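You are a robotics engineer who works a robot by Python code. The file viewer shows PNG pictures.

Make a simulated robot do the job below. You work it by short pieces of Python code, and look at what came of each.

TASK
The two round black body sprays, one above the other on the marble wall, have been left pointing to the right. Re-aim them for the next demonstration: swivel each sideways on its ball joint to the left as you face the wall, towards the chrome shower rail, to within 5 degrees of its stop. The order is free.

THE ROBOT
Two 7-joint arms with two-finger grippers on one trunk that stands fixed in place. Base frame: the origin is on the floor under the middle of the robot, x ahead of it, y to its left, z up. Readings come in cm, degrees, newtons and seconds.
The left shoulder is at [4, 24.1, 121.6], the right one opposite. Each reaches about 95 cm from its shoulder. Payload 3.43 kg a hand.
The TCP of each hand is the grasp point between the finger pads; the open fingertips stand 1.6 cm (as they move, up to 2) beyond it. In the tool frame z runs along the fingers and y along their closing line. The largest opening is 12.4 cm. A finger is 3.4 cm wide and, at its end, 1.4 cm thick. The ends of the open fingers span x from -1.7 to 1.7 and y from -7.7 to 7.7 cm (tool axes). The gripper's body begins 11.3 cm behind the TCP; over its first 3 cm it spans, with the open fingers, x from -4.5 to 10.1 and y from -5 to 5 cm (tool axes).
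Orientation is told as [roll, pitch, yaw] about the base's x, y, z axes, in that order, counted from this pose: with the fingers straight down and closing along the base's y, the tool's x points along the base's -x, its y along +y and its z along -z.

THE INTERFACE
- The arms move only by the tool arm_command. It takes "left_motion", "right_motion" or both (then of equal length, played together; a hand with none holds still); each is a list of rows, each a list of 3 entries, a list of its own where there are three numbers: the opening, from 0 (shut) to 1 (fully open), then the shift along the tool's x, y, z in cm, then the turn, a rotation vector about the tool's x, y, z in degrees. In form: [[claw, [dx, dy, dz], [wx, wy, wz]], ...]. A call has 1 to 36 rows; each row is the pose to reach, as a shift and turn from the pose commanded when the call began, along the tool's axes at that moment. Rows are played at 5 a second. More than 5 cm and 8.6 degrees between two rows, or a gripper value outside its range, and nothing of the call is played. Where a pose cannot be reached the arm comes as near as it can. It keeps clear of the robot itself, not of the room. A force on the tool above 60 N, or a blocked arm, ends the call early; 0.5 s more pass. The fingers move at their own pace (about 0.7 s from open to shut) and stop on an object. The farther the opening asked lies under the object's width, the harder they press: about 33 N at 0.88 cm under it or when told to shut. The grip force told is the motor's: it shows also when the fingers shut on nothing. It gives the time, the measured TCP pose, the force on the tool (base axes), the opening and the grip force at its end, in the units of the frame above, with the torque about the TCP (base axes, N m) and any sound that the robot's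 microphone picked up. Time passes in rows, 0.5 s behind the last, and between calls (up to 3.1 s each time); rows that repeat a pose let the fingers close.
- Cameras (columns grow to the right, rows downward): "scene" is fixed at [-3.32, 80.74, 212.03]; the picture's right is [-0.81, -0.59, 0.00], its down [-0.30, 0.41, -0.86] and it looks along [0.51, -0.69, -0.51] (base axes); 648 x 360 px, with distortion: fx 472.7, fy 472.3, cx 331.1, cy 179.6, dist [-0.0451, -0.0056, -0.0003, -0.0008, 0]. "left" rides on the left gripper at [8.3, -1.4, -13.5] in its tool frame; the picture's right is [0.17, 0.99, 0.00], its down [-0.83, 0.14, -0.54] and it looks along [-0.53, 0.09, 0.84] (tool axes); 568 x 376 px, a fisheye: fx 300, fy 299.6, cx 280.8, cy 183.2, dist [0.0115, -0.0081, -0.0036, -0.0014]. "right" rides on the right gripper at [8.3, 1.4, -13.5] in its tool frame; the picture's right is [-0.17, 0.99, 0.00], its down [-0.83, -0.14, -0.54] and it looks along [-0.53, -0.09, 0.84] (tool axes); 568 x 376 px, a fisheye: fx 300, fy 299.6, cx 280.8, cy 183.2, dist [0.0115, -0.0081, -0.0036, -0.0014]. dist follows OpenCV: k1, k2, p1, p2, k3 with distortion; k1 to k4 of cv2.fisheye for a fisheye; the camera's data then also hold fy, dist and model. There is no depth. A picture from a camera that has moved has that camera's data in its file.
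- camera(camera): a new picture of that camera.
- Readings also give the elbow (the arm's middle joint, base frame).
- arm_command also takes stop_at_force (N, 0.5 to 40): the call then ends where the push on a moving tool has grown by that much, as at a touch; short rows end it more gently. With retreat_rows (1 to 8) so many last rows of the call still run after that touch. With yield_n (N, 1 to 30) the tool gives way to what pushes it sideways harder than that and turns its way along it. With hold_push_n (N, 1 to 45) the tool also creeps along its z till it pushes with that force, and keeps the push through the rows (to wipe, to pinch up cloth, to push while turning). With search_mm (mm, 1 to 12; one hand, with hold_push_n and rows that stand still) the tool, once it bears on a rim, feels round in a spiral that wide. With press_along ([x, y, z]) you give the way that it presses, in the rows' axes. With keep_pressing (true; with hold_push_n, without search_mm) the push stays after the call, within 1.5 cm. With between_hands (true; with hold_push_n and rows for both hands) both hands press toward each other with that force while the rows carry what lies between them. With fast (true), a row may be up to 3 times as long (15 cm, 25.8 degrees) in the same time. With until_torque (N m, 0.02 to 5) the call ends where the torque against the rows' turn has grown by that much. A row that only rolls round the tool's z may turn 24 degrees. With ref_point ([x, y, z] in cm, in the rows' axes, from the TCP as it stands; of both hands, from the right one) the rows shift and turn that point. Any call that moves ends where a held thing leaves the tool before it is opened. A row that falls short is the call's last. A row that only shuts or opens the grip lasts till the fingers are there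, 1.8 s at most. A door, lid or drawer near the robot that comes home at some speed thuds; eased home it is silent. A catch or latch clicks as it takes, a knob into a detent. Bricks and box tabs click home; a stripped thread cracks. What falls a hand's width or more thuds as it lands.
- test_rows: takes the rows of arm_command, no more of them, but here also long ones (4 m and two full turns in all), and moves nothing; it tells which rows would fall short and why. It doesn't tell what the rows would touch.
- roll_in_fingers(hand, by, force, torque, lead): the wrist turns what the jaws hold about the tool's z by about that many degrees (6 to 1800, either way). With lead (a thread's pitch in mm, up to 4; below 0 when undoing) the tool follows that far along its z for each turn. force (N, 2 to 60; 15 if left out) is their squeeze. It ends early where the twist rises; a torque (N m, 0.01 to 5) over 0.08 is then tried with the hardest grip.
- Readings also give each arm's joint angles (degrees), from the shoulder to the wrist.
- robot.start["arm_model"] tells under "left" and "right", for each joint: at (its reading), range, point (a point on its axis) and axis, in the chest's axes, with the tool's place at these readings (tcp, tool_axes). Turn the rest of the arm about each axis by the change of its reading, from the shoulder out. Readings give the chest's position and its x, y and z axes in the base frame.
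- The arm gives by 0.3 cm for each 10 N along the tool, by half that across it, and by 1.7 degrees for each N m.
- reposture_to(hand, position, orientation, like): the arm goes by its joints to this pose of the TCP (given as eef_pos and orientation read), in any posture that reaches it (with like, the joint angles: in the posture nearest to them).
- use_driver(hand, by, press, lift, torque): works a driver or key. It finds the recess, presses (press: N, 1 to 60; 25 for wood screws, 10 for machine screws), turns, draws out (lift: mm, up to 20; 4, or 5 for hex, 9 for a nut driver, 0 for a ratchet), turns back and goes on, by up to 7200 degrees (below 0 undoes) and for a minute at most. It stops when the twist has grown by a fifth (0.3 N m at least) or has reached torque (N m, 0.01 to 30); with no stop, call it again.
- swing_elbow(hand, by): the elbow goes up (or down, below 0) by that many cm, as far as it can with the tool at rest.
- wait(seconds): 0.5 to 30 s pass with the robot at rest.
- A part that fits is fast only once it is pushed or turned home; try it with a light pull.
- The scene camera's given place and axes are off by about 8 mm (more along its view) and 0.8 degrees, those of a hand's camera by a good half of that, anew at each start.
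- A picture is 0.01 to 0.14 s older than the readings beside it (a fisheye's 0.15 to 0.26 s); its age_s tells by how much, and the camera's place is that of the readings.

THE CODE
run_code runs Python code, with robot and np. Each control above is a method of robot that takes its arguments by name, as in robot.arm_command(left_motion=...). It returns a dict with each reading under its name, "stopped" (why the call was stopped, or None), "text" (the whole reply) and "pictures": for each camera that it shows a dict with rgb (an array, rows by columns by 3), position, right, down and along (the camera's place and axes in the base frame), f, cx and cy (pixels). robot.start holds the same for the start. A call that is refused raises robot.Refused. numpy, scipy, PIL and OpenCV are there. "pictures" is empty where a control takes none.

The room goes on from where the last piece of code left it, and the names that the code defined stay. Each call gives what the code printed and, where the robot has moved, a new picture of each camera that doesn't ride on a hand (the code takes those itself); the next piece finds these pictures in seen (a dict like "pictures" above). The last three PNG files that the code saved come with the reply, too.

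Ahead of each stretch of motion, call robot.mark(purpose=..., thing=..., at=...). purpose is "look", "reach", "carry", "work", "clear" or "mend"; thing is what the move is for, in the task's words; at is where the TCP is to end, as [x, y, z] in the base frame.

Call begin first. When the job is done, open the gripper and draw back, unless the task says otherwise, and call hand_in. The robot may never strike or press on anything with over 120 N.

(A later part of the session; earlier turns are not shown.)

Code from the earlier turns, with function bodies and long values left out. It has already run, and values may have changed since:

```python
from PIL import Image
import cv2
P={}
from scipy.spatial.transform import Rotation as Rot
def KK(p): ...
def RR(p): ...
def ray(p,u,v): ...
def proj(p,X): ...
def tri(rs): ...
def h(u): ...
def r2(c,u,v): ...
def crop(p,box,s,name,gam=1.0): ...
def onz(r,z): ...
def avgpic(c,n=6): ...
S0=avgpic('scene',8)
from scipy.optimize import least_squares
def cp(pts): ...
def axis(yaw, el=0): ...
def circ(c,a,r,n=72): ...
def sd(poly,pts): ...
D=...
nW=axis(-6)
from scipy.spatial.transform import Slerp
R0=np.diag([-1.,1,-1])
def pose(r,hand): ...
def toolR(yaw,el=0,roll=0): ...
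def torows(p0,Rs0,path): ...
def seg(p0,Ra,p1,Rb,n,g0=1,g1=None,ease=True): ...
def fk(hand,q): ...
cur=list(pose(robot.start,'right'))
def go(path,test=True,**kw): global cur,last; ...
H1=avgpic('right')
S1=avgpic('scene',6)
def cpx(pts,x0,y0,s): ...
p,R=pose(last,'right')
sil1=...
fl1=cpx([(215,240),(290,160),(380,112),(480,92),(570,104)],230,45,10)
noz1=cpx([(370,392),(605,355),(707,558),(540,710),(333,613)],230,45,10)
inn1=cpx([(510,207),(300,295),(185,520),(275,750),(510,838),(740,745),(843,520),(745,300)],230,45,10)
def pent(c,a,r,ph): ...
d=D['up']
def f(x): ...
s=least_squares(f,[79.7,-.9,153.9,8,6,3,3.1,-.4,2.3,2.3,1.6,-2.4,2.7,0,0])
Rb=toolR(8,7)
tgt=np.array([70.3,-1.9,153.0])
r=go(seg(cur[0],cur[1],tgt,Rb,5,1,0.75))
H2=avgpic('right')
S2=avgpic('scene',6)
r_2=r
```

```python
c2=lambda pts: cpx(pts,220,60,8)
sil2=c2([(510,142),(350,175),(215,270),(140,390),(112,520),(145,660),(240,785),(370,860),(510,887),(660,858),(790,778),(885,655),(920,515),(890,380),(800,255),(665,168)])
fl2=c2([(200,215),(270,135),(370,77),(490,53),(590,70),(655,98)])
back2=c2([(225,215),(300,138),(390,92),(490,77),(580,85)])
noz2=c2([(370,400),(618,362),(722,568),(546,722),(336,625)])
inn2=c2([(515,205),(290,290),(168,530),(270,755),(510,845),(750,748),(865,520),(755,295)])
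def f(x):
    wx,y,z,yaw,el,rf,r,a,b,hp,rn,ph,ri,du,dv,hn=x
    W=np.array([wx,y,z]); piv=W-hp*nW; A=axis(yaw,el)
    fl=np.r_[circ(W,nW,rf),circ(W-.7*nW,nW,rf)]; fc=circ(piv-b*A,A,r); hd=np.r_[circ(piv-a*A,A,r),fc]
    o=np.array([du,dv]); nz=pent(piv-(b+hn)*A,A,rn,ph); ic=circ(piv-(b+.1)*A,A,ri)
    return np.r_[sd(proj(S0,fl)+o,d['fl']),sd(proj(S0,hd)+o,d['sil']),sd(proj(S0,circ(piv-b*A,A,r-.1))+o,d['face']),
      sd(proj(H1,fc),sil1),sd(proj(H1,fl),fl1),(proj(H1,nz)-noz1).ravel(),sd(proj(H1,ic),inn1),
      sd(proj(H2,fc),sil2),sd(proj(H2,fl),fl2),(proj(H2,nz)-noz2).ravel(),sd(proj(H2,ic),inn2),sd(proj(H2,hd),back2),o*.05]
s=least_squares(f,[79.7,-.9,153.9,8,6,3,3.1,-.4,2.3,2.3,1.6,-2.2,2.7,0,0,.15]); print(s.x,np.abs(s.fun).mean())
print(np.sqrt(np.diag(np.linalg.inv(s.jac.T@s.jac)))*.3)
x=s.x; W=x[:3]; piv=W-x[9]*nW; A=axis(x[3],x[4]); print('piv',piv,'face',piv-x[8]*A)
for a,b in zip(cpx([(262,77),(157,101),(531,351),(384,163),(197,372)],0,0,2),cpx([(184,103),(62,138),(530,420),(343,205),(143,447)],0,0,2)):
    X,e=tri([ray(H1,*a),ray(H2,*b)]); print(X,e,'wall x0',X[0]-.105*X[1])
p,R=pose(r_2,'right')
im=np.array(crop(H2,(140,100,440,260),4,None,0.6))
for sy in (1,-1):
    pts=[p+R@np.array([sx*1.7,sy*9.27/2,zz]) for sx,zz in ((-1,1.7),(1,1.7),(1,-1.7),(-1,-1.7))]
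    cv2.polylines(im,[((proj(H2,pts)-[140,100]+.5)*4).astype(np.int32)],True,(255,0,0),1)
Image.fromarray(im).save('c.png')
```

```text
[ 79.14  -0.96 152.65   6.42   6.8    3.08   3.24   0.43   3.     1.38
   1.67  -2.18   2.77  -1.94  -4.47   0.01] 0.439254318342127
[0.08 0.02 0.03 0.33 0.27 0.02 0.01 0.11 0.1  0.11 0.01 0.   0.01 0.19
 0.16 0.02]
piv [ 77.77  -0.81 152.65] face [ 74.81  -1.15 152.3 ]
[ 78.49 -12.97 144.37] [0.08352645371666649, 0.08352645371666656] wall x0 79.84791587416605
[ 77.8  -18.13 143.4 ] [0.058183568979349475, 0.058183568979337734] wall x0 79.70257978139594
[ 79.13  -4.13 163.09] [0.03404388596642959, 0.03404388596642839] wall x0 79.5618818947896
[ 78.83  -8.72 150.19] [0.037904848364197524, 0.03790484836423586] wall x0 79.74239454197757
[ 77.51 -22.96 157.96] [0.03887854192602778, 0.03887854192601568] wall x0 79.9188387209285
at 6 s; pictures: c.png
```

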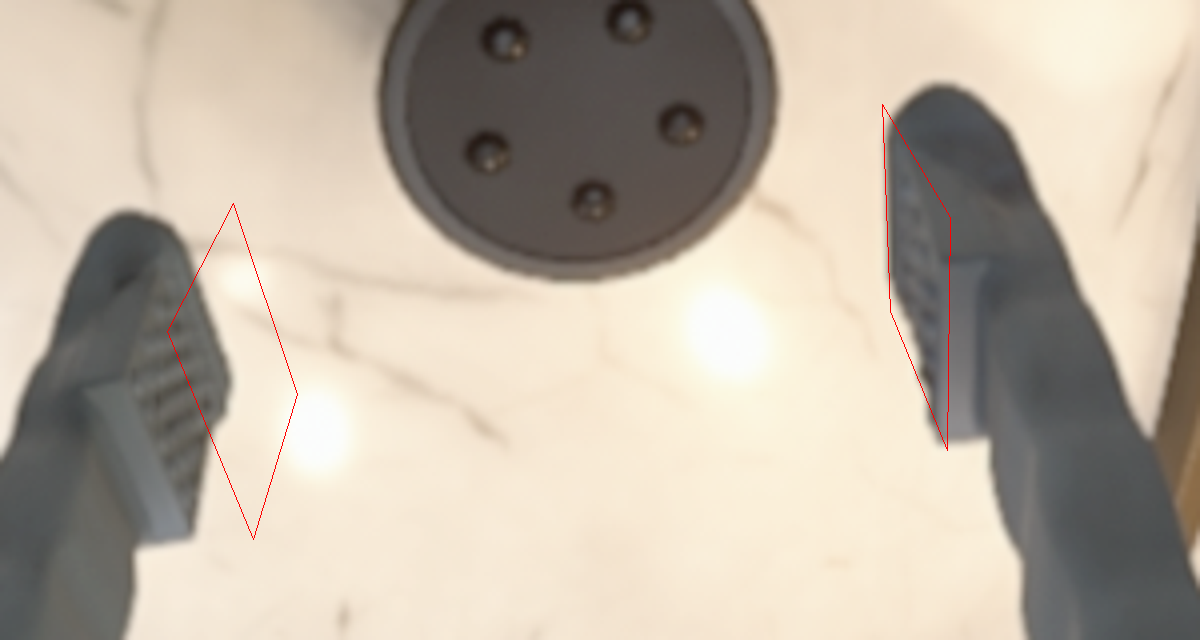

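```python
ims=[crop(H1,(115,145,195,255),6,None,0.6),crop(H1,(370,110,450,220),6,None,0.6),crop(H2,(135,145,215,255),6,None,0.6),crop(H2,(345,110,425,220),6,None,0.6)]
Image.fromarray(np.vstack([np.hstack(ims[:2]),np.hstack(ims[2:])])).save('c.png')
# wall rectification
tW=np.array([-nW[1],nW[0],0])
def rect(p,x0=80.2,yr=(22,-34),zr=(180,112),s=14):
    ys=np.linspace(yr[0],yr[1],int(abs(yr[0]-yr[1])*s)); zs=np.linspace(zr[0],zr[1],int(abs(zr[0]-zr[1])*s))
    Y,Z=np.meshgrid(ys,zs); X=np.stack([x0+.105*Y,Y,Z],-1)
    uv=proj(p,X.reshape(-1,3)).reshape(*Y.shape,2).astype(np.float32)
    return cv2.remap(p['rgb'],uv[...,0],uv[...,1],cv2.INTER_CUBIC),uv
RE={k:rect(p,s=8) for k,p in dict(S=S0,H1=H1,H2=H2,R0=P['right']).items()}
Image.fromarray(np.hstack([v[0] for v in RE.values()])).save('c2.png')
```

```text
at 6 s; pictures: c.png, c2.png
```

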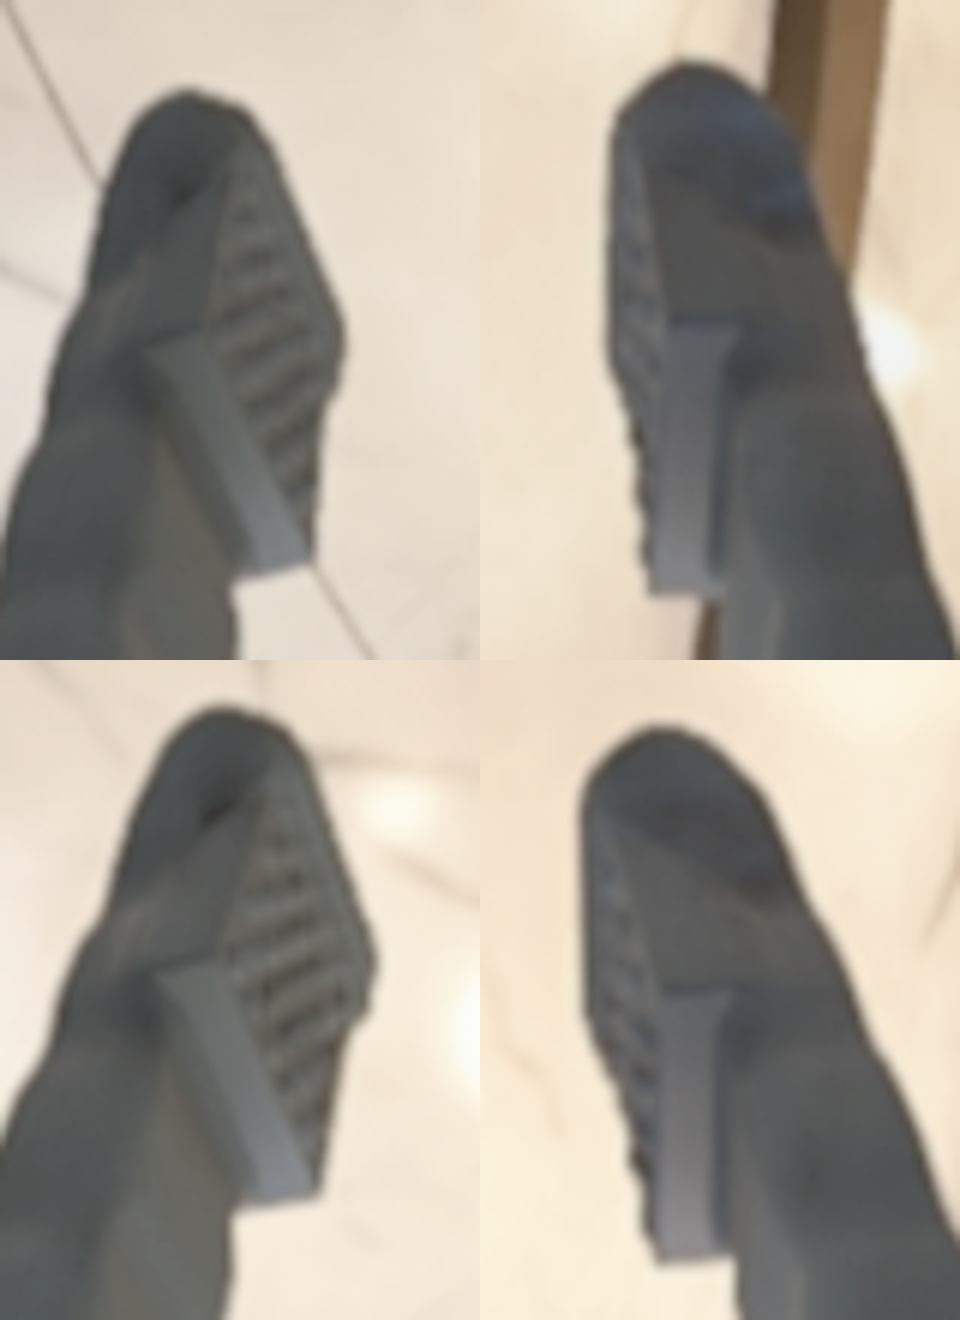

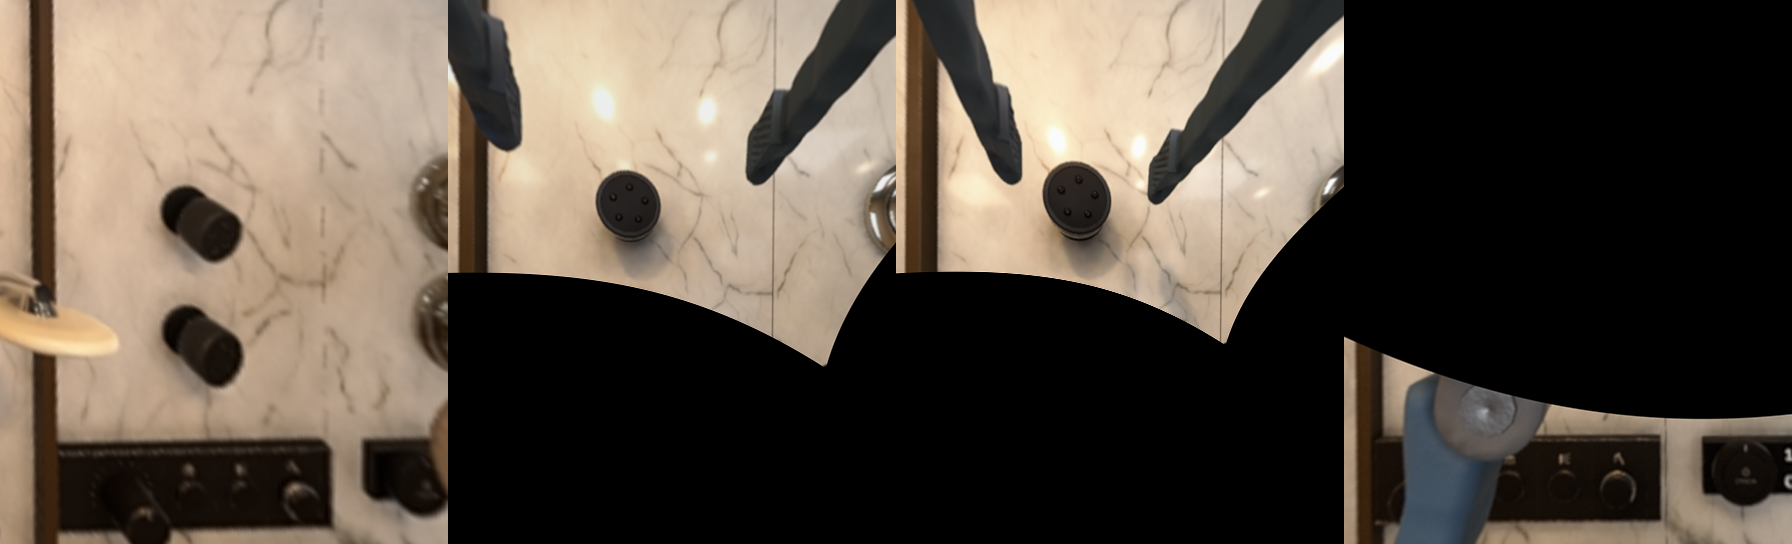

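```python
def hp_(im):
    g=np.log(cv2.cvtColor(im,cv2.COLOR_RGB2GRAY).astype(np.float32)+5)
    return cv2.GaussianBlur(g,(0,0),1.6)-cv2.GaussianBlur(g,(0,0),5)
def match(a,b,w=18,sr=14,th=.72,pts=None):
    A,B=hp_(a[0]),hp_(b[0]); ga=a[0].mean(2); gb=b[0].mean(2)
    ok=lambda g: cv2.erode(((g>85)&(g<235)).astype(np.uint8),np.ones((2*w+9,2*w+9),np.uint8))
    ma,mb=ok(ga),ok(gb)
    if pts is None: pts=cv2.goodFeaturesToTrack(A,60,.03,16,mask=ma,blockSize=21).reshape(-1,2).astype(int)
    out={}
    for i,(u,v) in enumerate(pts):
        m=w+sr
        if min(u,v)<m or u+m>=A.shape[1] or v+m>=A.shape[0]: continue
        c=cv2.matchTemplate(B[v-m:v+m+1,u-m:u+m+1],A[v-w:v+w+1,u-w:u+w+1],cv2.TM_CCOEFF_NORMED)
        _,mx,_,(x,y)=cv2.minMaxLoc(c)
        if mx<th or min(x,y)<1 or max(x,y)>2*sr-1 or not mb[v+y-sr,u+x-sr]: continue
        dx=.5*(c[y,x-1]-c[y,x+1])/(c[y,x-1]-2*c[y,x]+c[y,x+1]); dy=.5*(c[y-1,x]-c[y+1,x])/(c[y-1,x]-2*c[y,x]+c[y+1,x])
        q=cv2.remap(b[1],np.float32([[u+x-sr+dx]]),np.float32([[v+y-sr+dy]]),cv2.INTER_LINEAR).ravel()
        out[i]=(a[1][v,u].copy(),q)
    return out,pts
m12,pts=match(RE['H1'],RE['H2']); m1s,_=match(RE['H1'],RE['S'],pts=pts)
print(len(m12),len(m1s))
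def adj(p,e):
    q=dict(p); R=RR(p); q['position']=np.array(p['position'])+R@e[:3]; R=R@Rot.from_rotvec(np.radians(e[3:6])).as_matrix()
    q['right'],q['down'],q['along']=R.T; return q
def onw(r,x0,k):
    o,d=r; n=np.array([1,-k,0]); return o+d*(x0-n@o)/(n@d)
p1=np.array([63.79,-2.75,152.42]); R1=Rot.from_euler('xyz',[179.9,-84,-172],degrees=True).as_matrix()@R0; p2,R2=pose(r_2,'right')
sym=[(cpx([(203,333)],115,145,6)[0],cpx([(666-480,322)],370,110,6)[0]),(cpx([(312,565)],115,145,6)[0],cpx([(648-480,596)],370,110,6)[0]),(cpx([(190,90)],115,145,6)[0],cpx([(700-480,60)],370,110,6)[0]),
 (cpx([(217,957-660)],135,145,6)[0],cpx([(663-480,995-660)],345,110,6)[0]),(cpx([(321,1196-660)],135,145,6)[0],cpx([(658-480,1264-660)],345,110,6)[0]),(cpx([(228,705-660)],135,145,6)[0],cpx([(660-480,724-660)],345,110,6)[0])]
tips=[(p1,R1,[0,6.95,1.6],(478,530)),(p1,R1,[0,-6.95,1.6],(667,366)),(p2,R2,[0,5.4,1.85],(338,450)),(p2,R2,[0,-5.4,1.85],(497,327))]
multi=[[('scene',624,417),('left',127,556),('right',598,725)],[('scene',627,466),('left',162,494),('right',594,615)],[('scene',644,402),('left',96,543),('right',529,725)],[('scene',402,566),('left',542,660),('right',1127,606)],[('left',509,225),('right',711,194)]]
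def g(x,show=False):
    es,er,el=x[:6],x[6:12],x[12:18]; x0,k=x[18:20]
    S,A1,A2=adj(S0,es),adj(H1,er),adj(H2,er); C={'scene':S,'right':adj(P['right'],er),'left':adj(P['left'],el)}
    o=[]
    o.append(np.concatenate([(proj(A2,onw(ray(A1,*a),x0,k))[0]-b)/.6 for a,b in m12.values()]))
    o.append(np.concatenate([(proj(S,onw(ray(A1,*a),x0,k))[0]-b)/.5 for a,b in m1s.values()]))
    o.append(np.concatenate([(proj(S,p+R@np.array(t)-.2*R[:,2])[0]-cpx([uv],230,100,7)[0])/.6 for p,R,t,uv in tips]))
    t=[]
    for a,b in sym:
        oa,da=ray(A2,*a); ob,db=ray(A2,*b); M=np.diag([1,-1,1])
        oa,da,ob,db=M@R2.T@(oa-p2),M@R2.T@da,R2.T@(ob-p2),R2.T@db
        n=np.cross(da,db); t.append((oa-ob)@n/np.linalg.norm(n)/.06)
        X=tri([(oa,da),(ob,db)])[0]
        if show: print(X)
        if len(t)==3: t.append((X[1]-6.95)/.3)
        if len(t)==7: t.append((X[1]-5.4)/.3)
    o.append(np.array(t)); t=[]
    for m in multi:
        X,_=tri([ray(C[c],h(u),h(v)) for c,u,v in m]); t+=[(proj(C[c],X)[0]-[h(u),h(v)])/1.2 for c,u,v in m]
    o.append(np.concatenate(t))
    sg=np.array([.5,.5,1.,.5,.5,.5]); o+= [es/sg,er/sg/.6,el/sg/.6]
    if show: print([np.abs(a).mean().round(2) for a in o])
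    return np.concatenate(o)
sb=least_squares(g,np.r_[np.zeros(18),80,.105],loss='soft_l1'); print(sb.x[:18].reshape(3,6),sb.x[18],np.degrees(np.arctan(sb.x[19]))); g(sb.x,True)
print(np.sqrt(np.diag(np.linalg.inv(sb.jac.T@sb.jac))))
```

```text
12 13
[[-0.   -0.15 -1.27 -0.24 -0.29  0.66]
 [ 0.11 -0.11  1.19 -0.45  0.7   0.1 ]
 [ 0.03 -0.02  0.8  -0.22  0.13  0.1 ]] 80.32172305636679 5.2149989166237605
[ 1.72  5.12 -2.9 ]
[-0.37  5.06 -3.06]
[1.67 6.99 1.28]
[ 1.64  4.16 -2.62]
[-0.54  4.14 -2.69]
[1.84 5.25 1.21]
[np.float64(1.1), np.float64(0.51), np.float64(0.6), np.float64(0.33), np.float64(0.31), np.float64(0.66), np.float64(1.14), np.float64(0.5)]
[0.43 0.44 0.81 0.19 0.19 0.27 0.1  0.17 0.15 0.16 0.28 0.12 0.26 0.26
 0.54 0.28 0.26 0.24 0.21 0.01]
at 6 s; pictures: none, as the robot has not moved
```

```python
ES,ER=sb.x[:6],sb.x[6:12]; nW=axis(-5.6); X0,KW=80.35,np.tan(np.radians(5.6))
S,A1,A2=adj(S0,ES),adj(H1,ER),adj(H2,ER)
d=D['up']
def f(x,show=False):
    y,z,fx,fy,fz,yaw,el,rf,r,L,rn,ph,ri,hn,rb,ft,hi=x
    W=np.array([X0+KW*y,y,z]); F=np.array([fx,fy,fz]); A=axis(yaw,el)
    fl=np.r_[circ(W,nW,rf),circ(W-ft*nW,nW,rf)]; fc=circ(F,A,r); hd=np.r_[circ(F+L*A,A,rb),fc]
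    nz=pent(F-hn*A,A,rn,ph); ic=circ(F-hi*A,A,ri)
    o=[sd(proj(S,fl),d['fl']),sd(proj(S,hd),d['sil']),sd(proj(S,circ(F,A,r-.1)),d['face']),
      sd(proj(A1,fc),sil1),sd(proj(A1,fl),fl1),(proj(A1,nz)-noz1).ravel(),sd(proj(A1,ic),inn1),
      sd(proj(A2,fc),sil2),sd(proj(A2,fl),fl2),(proj(A2,nz)-noz2).ravel(),sd(proj(A2,ic),inn2),sd(proj(A2,hd),back2)]
    if show:
        for a in o: print(a)
    return np.concatenate(o)
s=least_squares(f,[-.9,153.5,75.8,-1.2,153,8,6,3,3.1,2.7,1.6,-2.2,2.7,.15,3.1,.7,.1]); print(s.x,np.abs(s.fun).mean()); f(s.x,True)
print(np.sqrt(np.diag(np.linalg.inv(s.jac.T@s.jac)))*.3)
x=s.x; XU=x.copy(); WU=np.array([X0+KW*x[0],x[0],x[1]]); FU=x[2:5]; AU=axis(x[5],x[6])
piv,e=tri([(WU,nW),(FU,AU)]); print('pivot',piv,e,'from wall',(WU-piv)@nW,'to face',(piv-FU)@AU)
d=D['lo']
def f2(x):
    y,z,fx,fy,fz,yaw,el=x; rf,r,L,rn,ph,ri,hn,rb,ft,hi=XU[7:]
    W=np.array([X0+KW*y,y,z]); F=np.array([fx,fy,fz]); A=axis(yaw,el)
    fl=np.r_[circ(W,nW,rf),circ(W-ft*nW,nW,rf)]; fc=circ(F,A,r); hd=np.r_[circ(F+L*A,A,rb),fc]
    return np.r_[sd(proj(S,fl),d['fl']),sd(proj(S,hd),d['sil']),sd(proj(S,circ(F,A,r-.1)),d['face'])]
for k,z in (('up',153.5),('lo',139)):
    d=D[k]; s2=least_squares(f2,[-.9,z,75.8,-1.2,z,8,0]); print(k,s2.x,np.abs(s2.fun).mean())
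```

```text
[ -0.53 153.7   75.99  -0.75 153.32   6.61   7.32   3.13   3.29   2.65
   1.69  -2.18   2.81   0.04   3.28  27.19   0.16] 0.5937512037915879
[-0.42  0.29  0.17  0.26  0.27 -0.17 -0.25]
[-1.09 -0.49 -0.25 -0.41 -0.36 -0.59 -0.33 -0.5  -0.78  0.07  0.28 -0.06]
[-0.87 -0.39 -0.38 -0.52 -0.3  -0.95 -0.32 -0.67]
[ 0.72  0.39 -0.15 -0.99 -1.2  -1.06 -0.52  0.01  0.2   0.68  1.15  1.4
  1.51  1.44  1.46  1.21]
[-0.81 -0.23  0.17  0.75  0.97]
[-1.08  0.27 -1.23  0.41 -1.34  0.09 -1.1   0.09 -0.75  0.13]
[ 0.5  -1.34 -1.22 -0.11  0.35  0.85  1.64  1.1 ]
[-0.33  0.21  0.43  0.42  0.92  0.56  0.28  0.11  0.29 -0.29 -0.89 -0.86
 -0.68 -1.33 -1.58 -0.8 ]
[ 0.38  0.25 -0.08 -0.22 -0.63 -0.37]
[ 0.63 -0.29  0.97 -0.19  0.86 -0.03  0.93 -0.09  0.5  -0.09]
[ 0.05  0.2   1.15  0.72 -0.05 -1.64 -0.72 -1.11]
[-0.09  0.51  0.6  -0.03 -0.44]
[    0.02     0.03     0.02     0.       0.01     0.34     0.36     0.02
     0.01     0.07     0.01     0.       0.01     0.03     0.02 16152.43
     0.03]
pivot [ 78.96  -0.4  153.7 ] [0.00465460729181831, 0.004654607291845946] from wall 1.344320524659588 to face 3.014132827487367
up [ -0.48 153.76  78.79  -3.59 151.25   7.44   7.76] 0.24905044763598644
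lo [ -0.46 138.71  77.92  -2.64 136.88   7.35   1.22] 0.17549639269213393
at 6 s; pictures: none, as the robot has not moved
```

```python
cur[0]=cur[0]+np.array([.13,-.21,-.05])
PU=piv.copy(); PL=PU+[0,0,-15.05]
Rb=toolR(6.7,7.3); tgt=FU-0.1*Rb[:,2]
robot.mark(purpose='reach',thing='upper black body spray',at=tgt.tolist())
r=go(seg(cur[0],cur[1],tgt,Rb,6,.75,.63)); r_3=r
H3=avgpic('right'); S3=avgpic('scene',4)
def overlay(p,e,F,A,W,box,s,name,gam=.6):
    q=adj(p,e); im=np.array(crop(p,box,s,None,gam))
    for c,col in ((circ(F,A,3.29),(255,0,0)),(circ(F+2.65*A,A,3.29),(0,255,0)),(circ(W,nW,3.13),(0,120,255))):
        cv2.polylines(im,[((proj(q,c)-box[:2]+.5)*s).astype(np.int32)],True,col,1)
    if name: Image.fromarray(im).save(name)
    return im
overlay(H3,ER,FU,AU,WU,(150,70,430,260),4,'c.png')
crop(S3,(230,100,380,220),7,'c2.png',0.8)
```

```text
stopped None pos [ 75.79  -0.62 153.35] yaw 6.7 el 7.3 roll 0.1 F [0.4, -0.1, -0.5] T [0.04, 0.02, 0.0] w 7.7 0.1 q [129.7, 14.1, -104.2, 74.8, -161.8, 59.7, -109.3]
at 7 s; pictures: scene, c.png, c2.png
```

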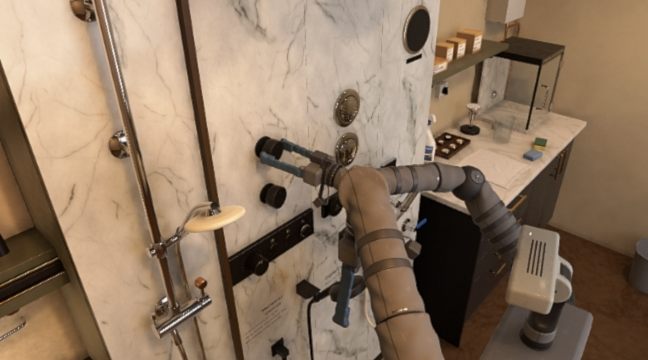

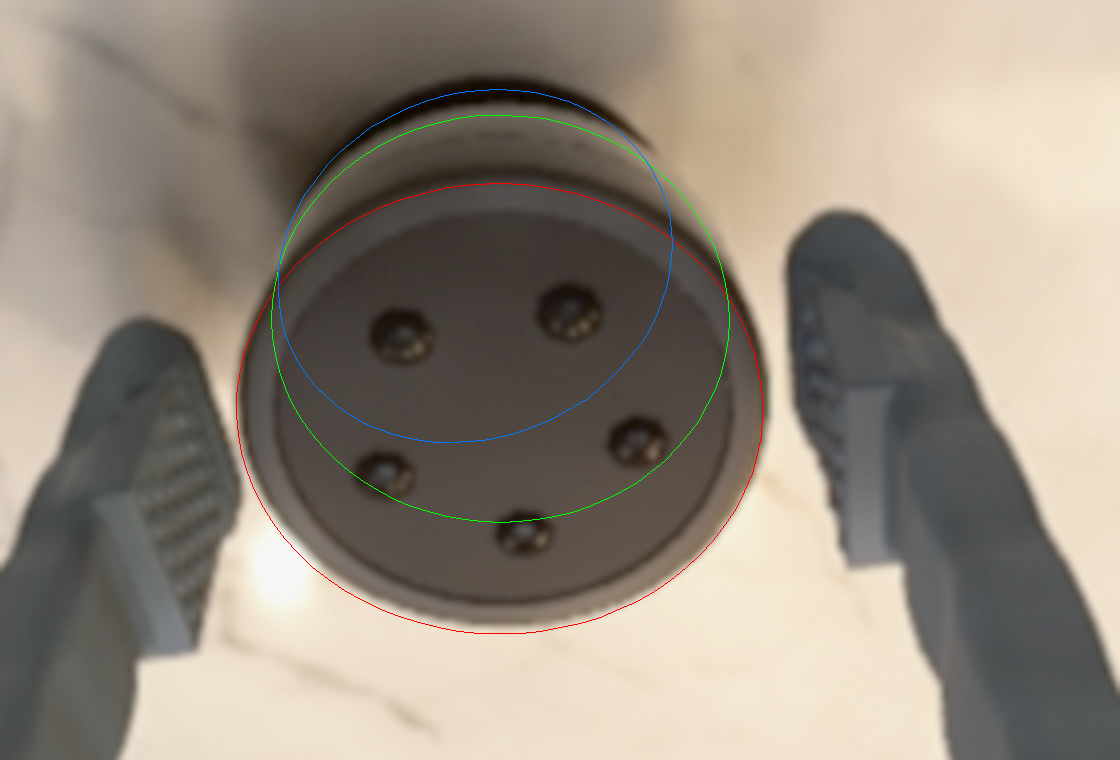

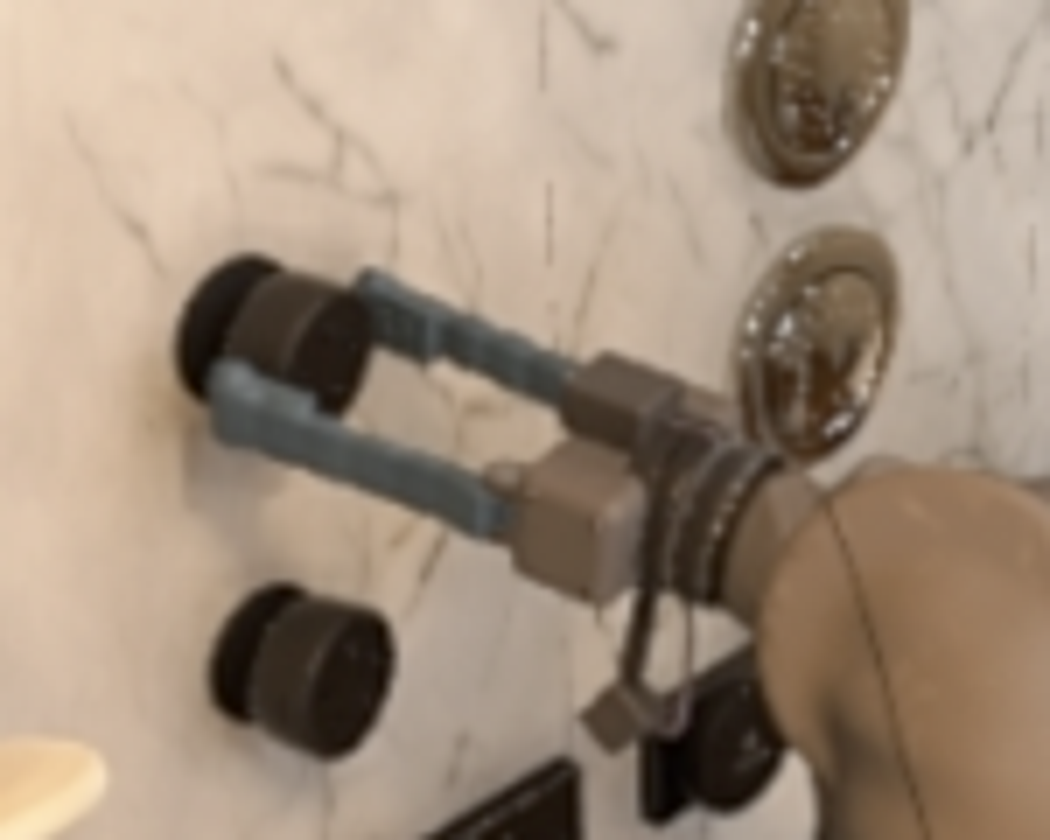

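```python
robot.mark(purpose='reach',thing='upper black body spray',at=cur[0].tolist())
G=0.42
r=go([(G,cur[0],cur[1])]*3,test=False); r_4=r
def wrench(r,Pv):
    p,R=pose(r,'right'); F=np.array(r['right_wrist_force']);T=np.array(r['right_ft_torque'])
    print('F tool',R.T@F,'T about pivot',T+np.cross((p-Pv)/100,F))
wrench(r,PU)
H4=avgpic('right')
overlay(H4,ER,FU,AU,WU,(150,70,430,260),4,'c.png');
```

```text
stopped None pos [ 75.8   -0.55 153.37] yaw 6.8 el 7.3 roll 0.1 F [-1.0, 1.7, 0.1] T [-0.01, -0.04, 0.02] w 6.25 30.2 q [129.7, 14.1, -104.2, 74.8, -161.8, 59.7, -109.3]
F tool [-0.2   1.81 -0.77] T about pivot [-0.   -0.03 -0.04]
at 8 s; pictures: scene, c.png
```

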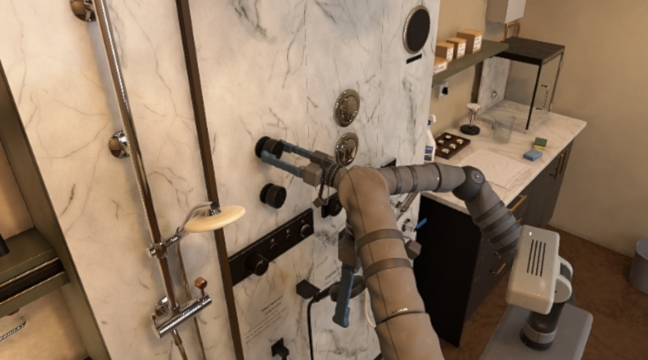

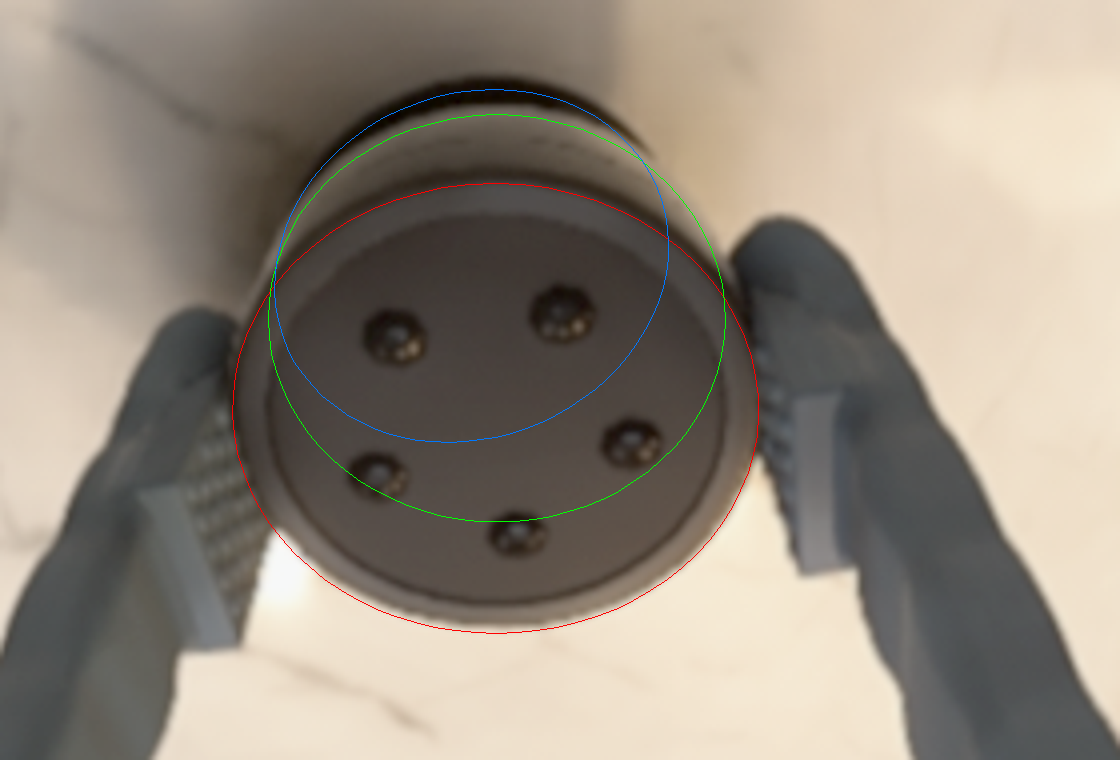

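```python
def arc(Pv,angs,g,dp=np.zeros(3)):
    out=[]
    for a in angs:
        Q=Rot.from_euler('z',-a,degrees=True).as_matrix(); out.append((g,Pv+Q@(cur[0]-Pv)+dp*a/angs[-1],Q@cur[1]))
    return out
def gow(path,**kw):
    global cur
    r=go(path,**kw)
    if r is not None and not r['stopped']: cur=[path[-1][1],path[-1][2]]
    return r
path=arc(PU,[1.5,4,7,10,13,16,19,22],G)
robot.mark(purpose='work',thing='upper black body spray',at=path[-1][1].tolist())
r=gow(path,until_torque=0.9); r_5=r
wrench(r,PU); print(r['text'][-500:])
H5=avgpic('right'); S5=avgpic('scene',4)
def headat(Pv,yaw,el): A=axis(yaw,el); return Pv-3.01*A,A
overlay(H5,ER,*headat(PU,6.7-22,7.3),WU,(150,70,430,260),4,'c.png');
crop(S5,(230,100,380,220),7,'c2.png',0.8)
```

```text
stopped None pos [ 76.01   0.68 153.42] yaw -15.1 el 7.4 roll 1.1 F [-3.2, 2.1, 0.7] T [0.74, -0.16, 0.28] w 6.2 29.3 q [137.1, -6.3, -122.7, 57.7, -151.2, 76.8, -108.4]
F tool [-1.14  1.22 -3.52] T about pivot [ 0.75 -0.13  0.25]
 [9.62, 42.13, 152.82]
right_eef_pos: [76.01, 0.68, 153.42]
right_orientation: [171.5, -82.5, 173.5]
right_wrist_force: [-3.2, 2.1, 0.7]
right_ft_torque: [0.74, -0.16, 0.28]
right_width: 6.2
right_grasp_force: 29.3
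right_joint angles: [137.1, -6.3, -122.7, 57.7, -151.2, 76.8, -108.4]
right_elbow: [29.86, -17.36, 147.15]
right joints allow a turn about the tool's z of: [290.0, -70.0]
chest position: [0.07, 0.01, 121.54]
chest axes: [[1.0, 0.0, 0.0002], [0.0, 1.0, -0.0002], [-0.0002, 0.0002, 1.0]]
at 11 s; pictures: scene, c.png, c2.png
```

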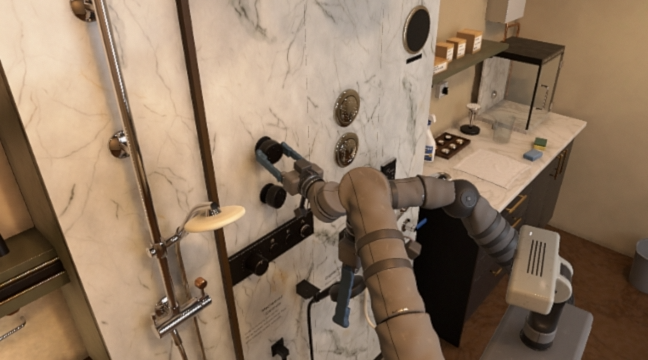

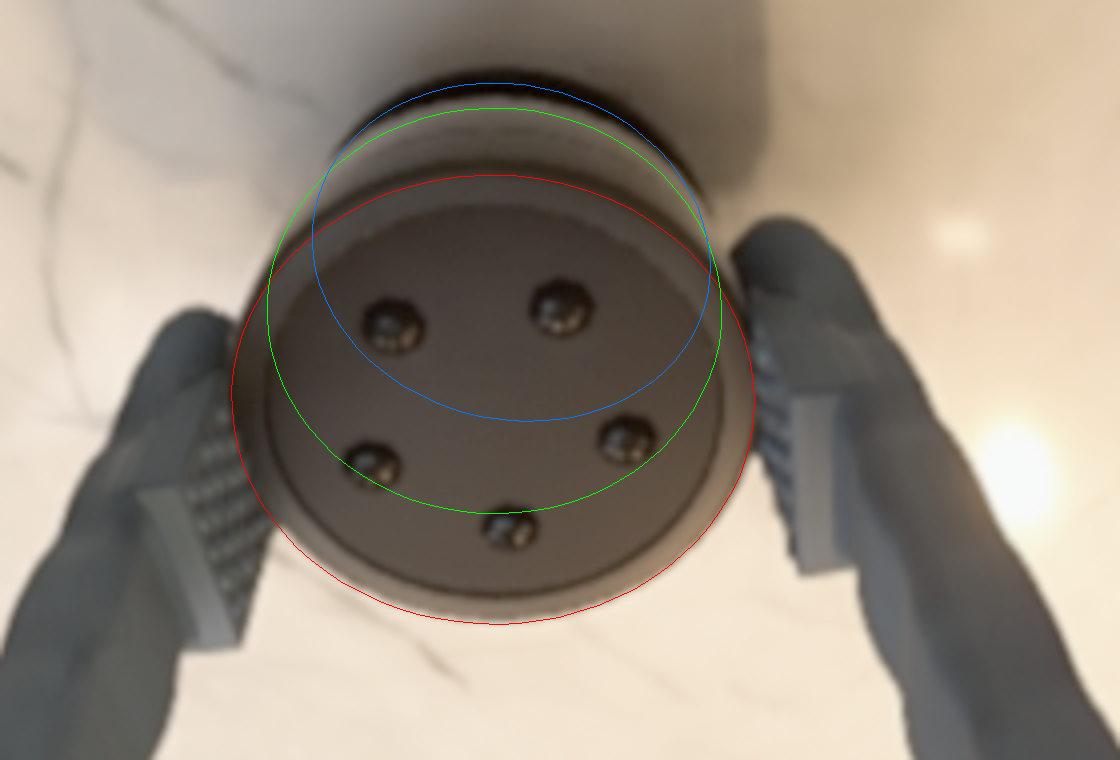

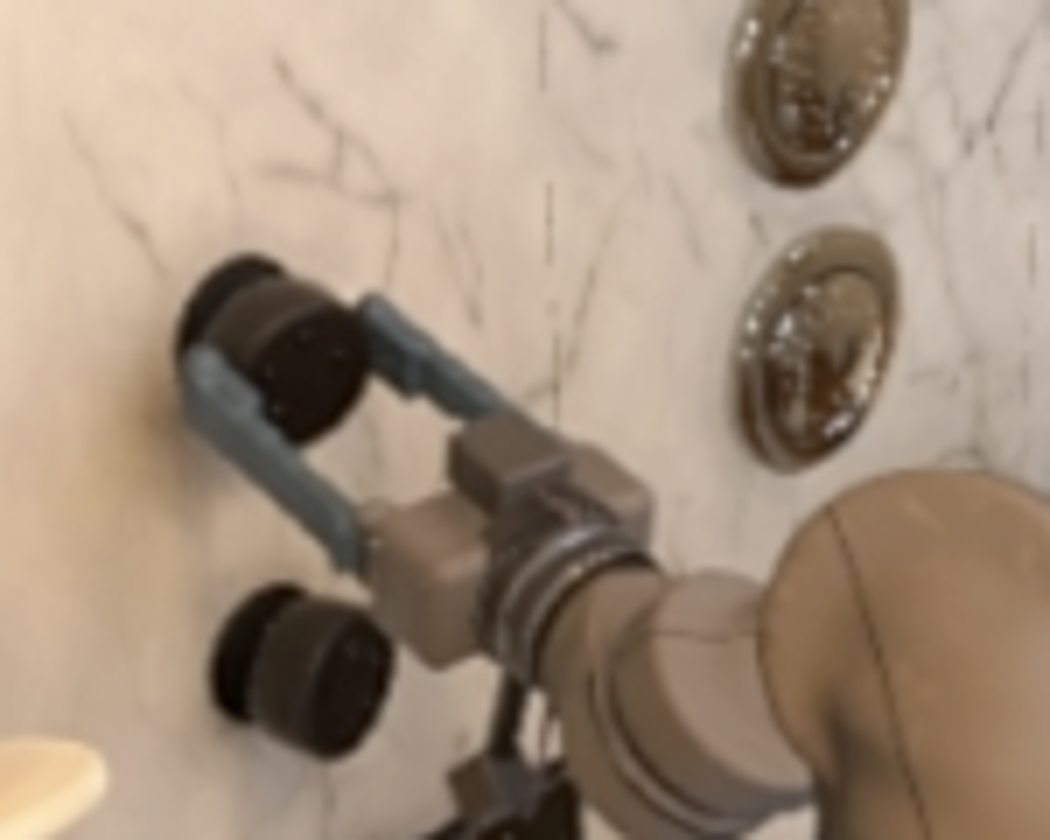

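```python
tW=np.array([-nW[1],nW[0],0])
def arc2(Pv,u,angs,g,roll=0,dp=np.zeros(3),nr=3):
    out=[]
    for i,a in enumerate(angs):
        k=min(1,(i+1)/nr)
        Q=Rot.from_rotvec(-np.radians(a)*u).as_matrix()
        out.append((g,Pv+Q@(cur[0]-Pv)+dp*k,Q@cur[1]@Rot.from_euler('z',roll*k,degrees=True).as_matrix()))
    return out
uU=np.cross(axis(-5.6,7.45),tW); print(uU)
def wrench(r,Pv,u):
    p,R=pose(r,'right'); F=np.array(r['right_wrist_force']);T=np.array(r['right_ft_torque']); Tp=T+np.cross((p-Pv)/100,F)
    print('F tool',R.T@F,'T pivot (tool)',R.T@Tp,'about u %.2f'%(Tp@u),'left angle %.1f'%np.degrees(np.arcsin(-R[:,2]@tW)))
path=arc2(PU,uU,np.arange(1,17)*1.0,G,roll=1.4)
robot.mark(purpose='work',thing='upper black body spray',at=path[-1][1].tolist())
r=gow(path,until_torque=0.35); r_6=r
if r:
    wrench(r,PU,uU); print(r['text'][:300])
    H6=avgpic('right'); S6=avgpic('scene',4)
    p,R=pose(r,'right')
    overlay(H6,ER,PU-3.01*R[:,2],R[:,2],WU,(150,70,430,260),4,'c.png');
    crop(S6,(230,100,380,220),7,'c2.png',0.8)
```

```text
[-0.13  0.01  0.99]
TEST right hand would fall short: row 15, 16 (row 15: the arm would meet the robot's body; short by 0.1 cm and 3.0 degrees; no clear posture reaches the last pose from here; it does with the tool turned by [-4.0, 0.0, 30.0] degrees about the base axes)
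at 11 s; pictures: scene
```

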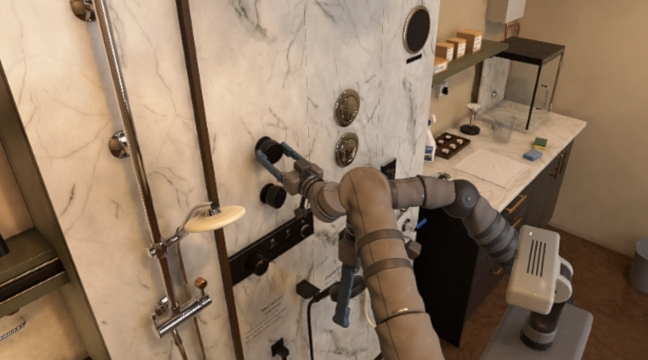

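```python
path=arc2(PU,uU,np.arange(1,14)*1.0,G,roll=1.4)
robot.mark(purpose='work',thing='upper black body spray',at=path[-1][1].tolist())
r=gow(path,until_torque=0.35); r_6=r
if r:
    wrench(r,PU,uU); print(r['text'][:300])
    H6=avgpic('right'); S6=avgpic('scene',4)
    p,R=pose(r,'right')
    overlay(H6,ER,PU-3.01*R[:,2],R[:,2],WU,(150,70,430,260),4,'c.png');
    crop(S6,(230,100,380,220),7,'c2.png',0.8)
```

```text
stopped stopped in row 7 (right hand): the torque grew by the amount asked; the commanded pose is now the measured one pos [ 75.87   0.96 153.43] yaw -20.9 el 7.3 roll 1.8 F [0.2, 2.4, 1.0] T [0.06, 0.0, 0.02] w 6.2 29.3 q [133.5, -10.7, -119.7, 49.1, -154.9, 83.9, -115.2]
F tool [-1.    2.35 -0.54] T pivot (tool) [0.07 0.05 0.06] about u -0.07 left angle 15.2
clock: 13.3
left_eef_pos: [32.35, 24.24, 145.25]
left_orientation: [0.0, 0.0, -0.1]
left_wrist_force: [0.8, -0.7, 1.2]
left_ft_torque: [0.0, 0.03, -0.02]
left_width: 12.38
left_grasp_force: 0.0
left_joint angles: [-6.7, 146.7, 51.3, 84.9, -94.0, 154.2, 156.1]
left_elbow: [9.62, 42.13, 152.82]
right_
at 13 s; pictures: scene, c.png, c2.png
```

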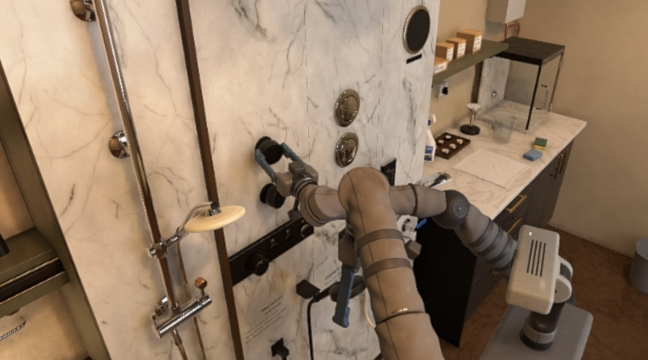

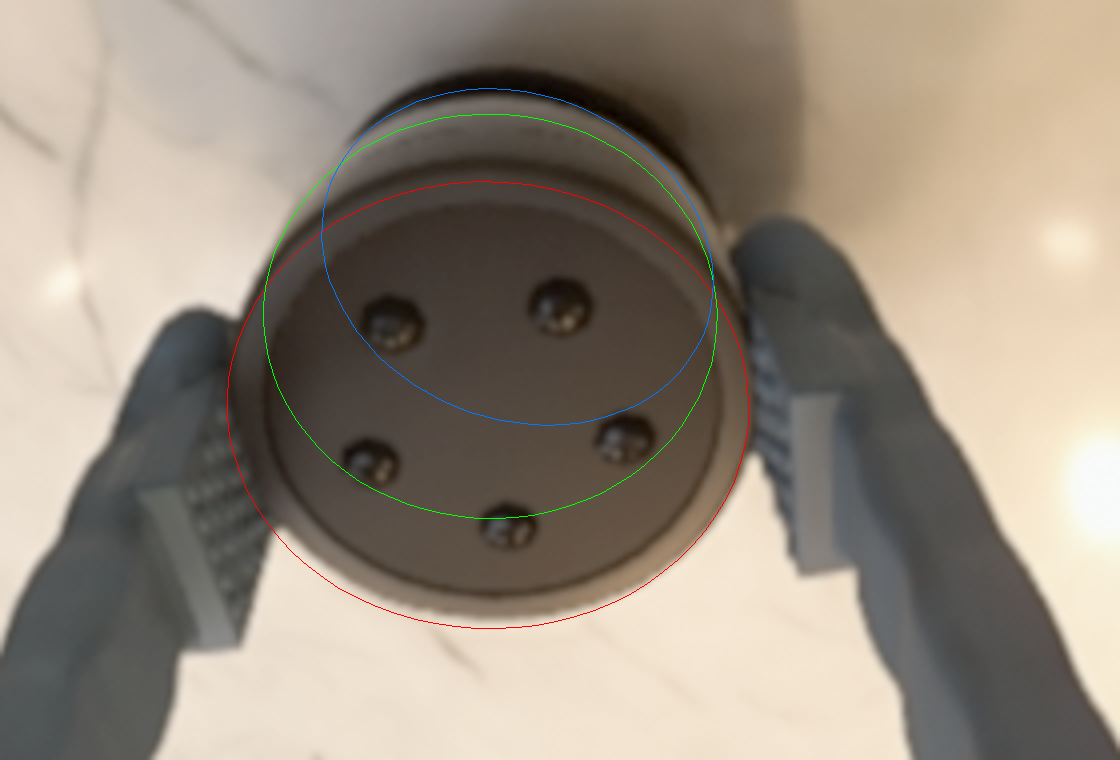

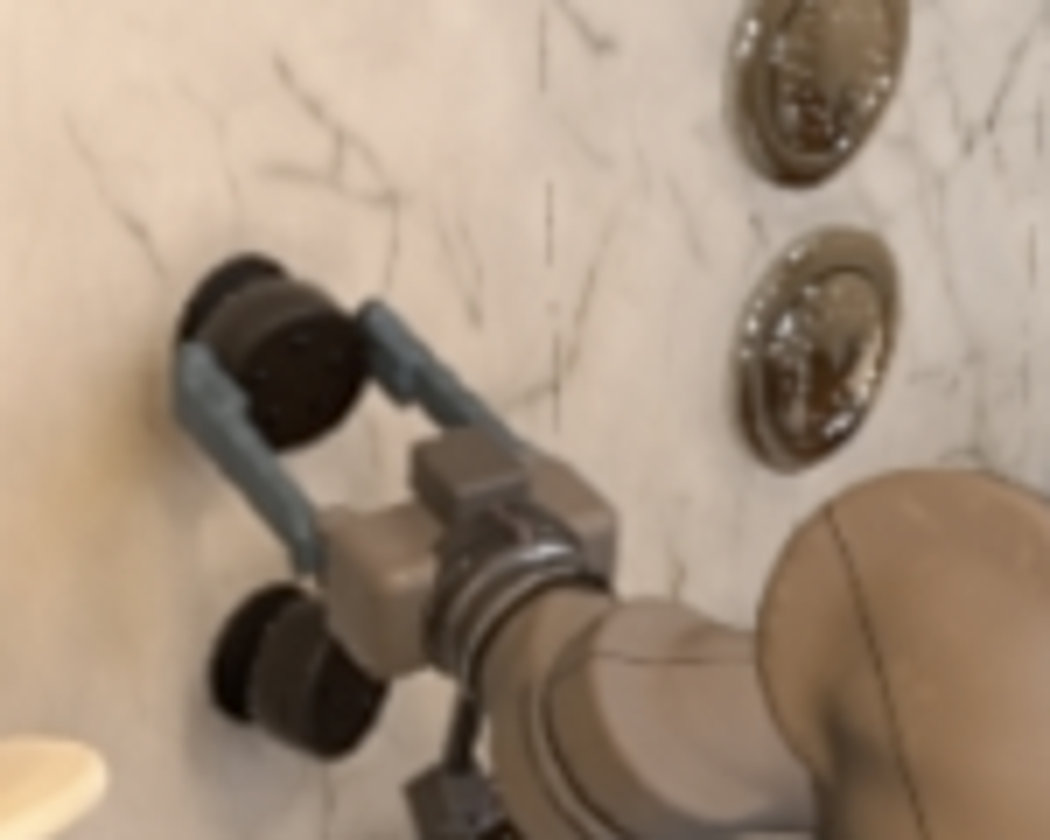

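```python
path=arc2(PU,uU,[.75,1.5],G)
robot.mark(purpose='work',thing='upper black body spray',at=path[-1][1].tolist())
r=gow(path); r_7=r
wrench(r,PU,uU)
H7=avgpic('right')
Image.fromarray(np.hstack([crop(q,(180,70,380,250),4,None,.6) for q in (H6,H7)])).save('c.png')
```

```text
stopped None pos [ 75.84   1.   153.43] yaw -21.3 el 7.3 roll 1.7 F [-2.1, -1.2, 0.1] T [0.03, 0.02, 0.49] w 6.16 28.6 q [133.2, -11.5, -120.0, 47.8, -154.6, 84.3, -115.8]
F tool [-0.35 -1.87 -1.5 ] T pivot (tool) [-0.55  0.05  0.09] about u 0.55 left angle 15.6
at 14 s; pictures: scene, c.png
```

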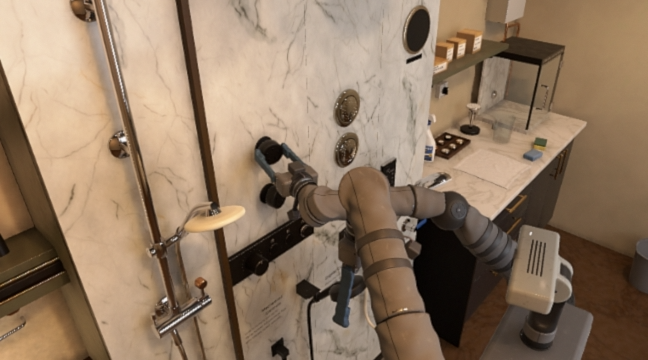

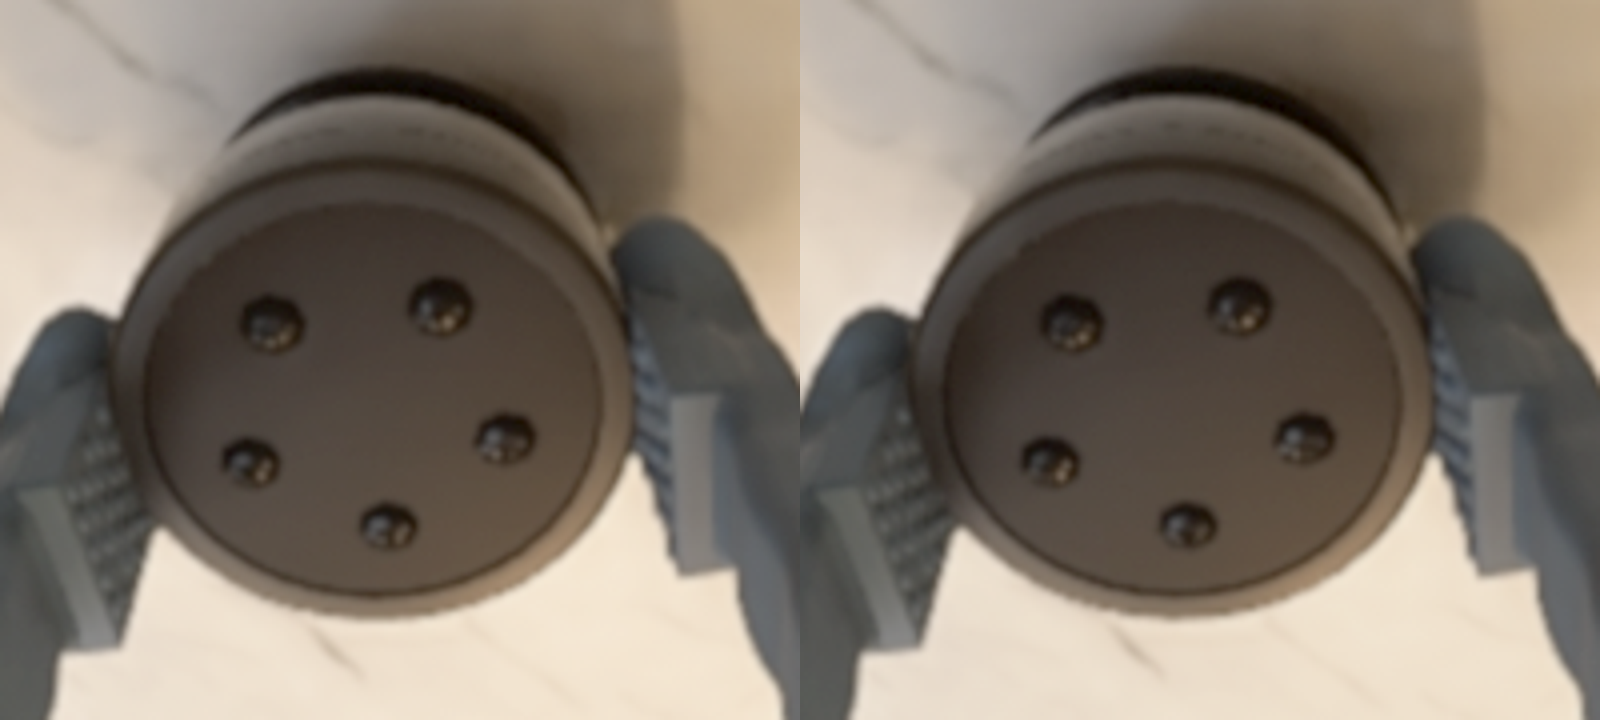

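```python
def bez(Ps,Ra,Rb,n,g0,g1,r0=0.,r1=1.):
    from math import comb
    sl=Slerp([0,1],Rot.from_matrix([Ra,Rb])); out=[]; m=len(Ps)-1
    for i in range(1,n+1):
        t=i/n; s=.5*t+.5*(3*t*t-2*t**3)
        p=sum(comb(m,k)*s**k*(1-s)**(m-k)*np.array(Ps[k]) for k in range(m+1))
        q=float(np.clip((s-r0)/(r1-r0),0,1))
        out.append((g0+(g1-g0)*min(s,1),p,sl(q).as_matrix()))
    return out
GO=.69
Rl=toolR(6.7,0.8); preL=PL+[0,.1,0]-8.0*Rl[:,2]
pa,Ra=cur
path=[(GO,pa,Ra)]+bez([pa,pa-8*Ra[:,2],preL-2.5*Rl[:,2]+[0,0,2],preL],Ra,Rl,13,GO,GO,.12,.95)
print(np.array([p for g_,p,R in path]))
robot.mark(purpose='clear',thing='upper black body spray',at=pa.tolist())
print(robot.test_rows(right_motion=torows(pa,Ra,path))['text'])
r=go(path[:1],test=False)
if r['right_width']>8:
    robot.mark(purpose='reach',thing='lower black body spray',at=preL.tolist())
    r=go(path[1:]); r_8=r
    H8=avgpic('right'); S8=avgpic('scene',6)
    FL,AL=headat(PL,6.7,.8); WL=WU+[0,0,-15.05]
    overlay(H8,ER,FL,AL,WL,(220,60,345,185),8,'c.png');
    overlay(H8,ER,*headat(PU,-21,7.3),WU,(0,0,568,376),2,'right.png');
    crop(S8,(230,100,380,220),7,'c2.png',0.7)
```

```text
[[ 75.91   1.04 153.43]
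 [ 74.92   1.41 153.22]
 [ 73.77   1.74 152.74]
 [ 72.58   1.93 151.91]
 [ 71.5    1.9  150.69]
 [ 70.62   1.65 149.13]
 [ 69.99   1.2  147.31]
 [ 69.63   0.64 145.38]
 [ 69.54   0.05 143.51]
 [ 69.66  -0.49 141.84]
 [ 69.93  -0.89 140.49]
 [ 70.3   -1.14 139.51]
 [ 70.68  -1.24 138.88]
 [ 71.02  -1.24 138.54]]
every row is in reach
stopped None pos [ 75.91   0.95 153.45] yaw -22.0 el 7.3 roll 1.8 F [0.4, -0.1, 0.6] T [0.0, -0.01, -0.03] w 8.57 0.1 q [133.1, -11.9, -120.1, 47.0, -154.5, 84.5, -116.2]
stopped None pos [ 71.19  -1.28 138.62] yaw 6.5 el 0.7 roll -0.1 F [-0.3, -0.6, -0.6] T [-0.03, -0.01, -0.01] w 8.57 0.0 q [144.5, 10.0, -133.7, 99.4, -163.7, 61.3, -73.5]
at 18 s; pictures: scene, c.png, right.png, c2.png
```

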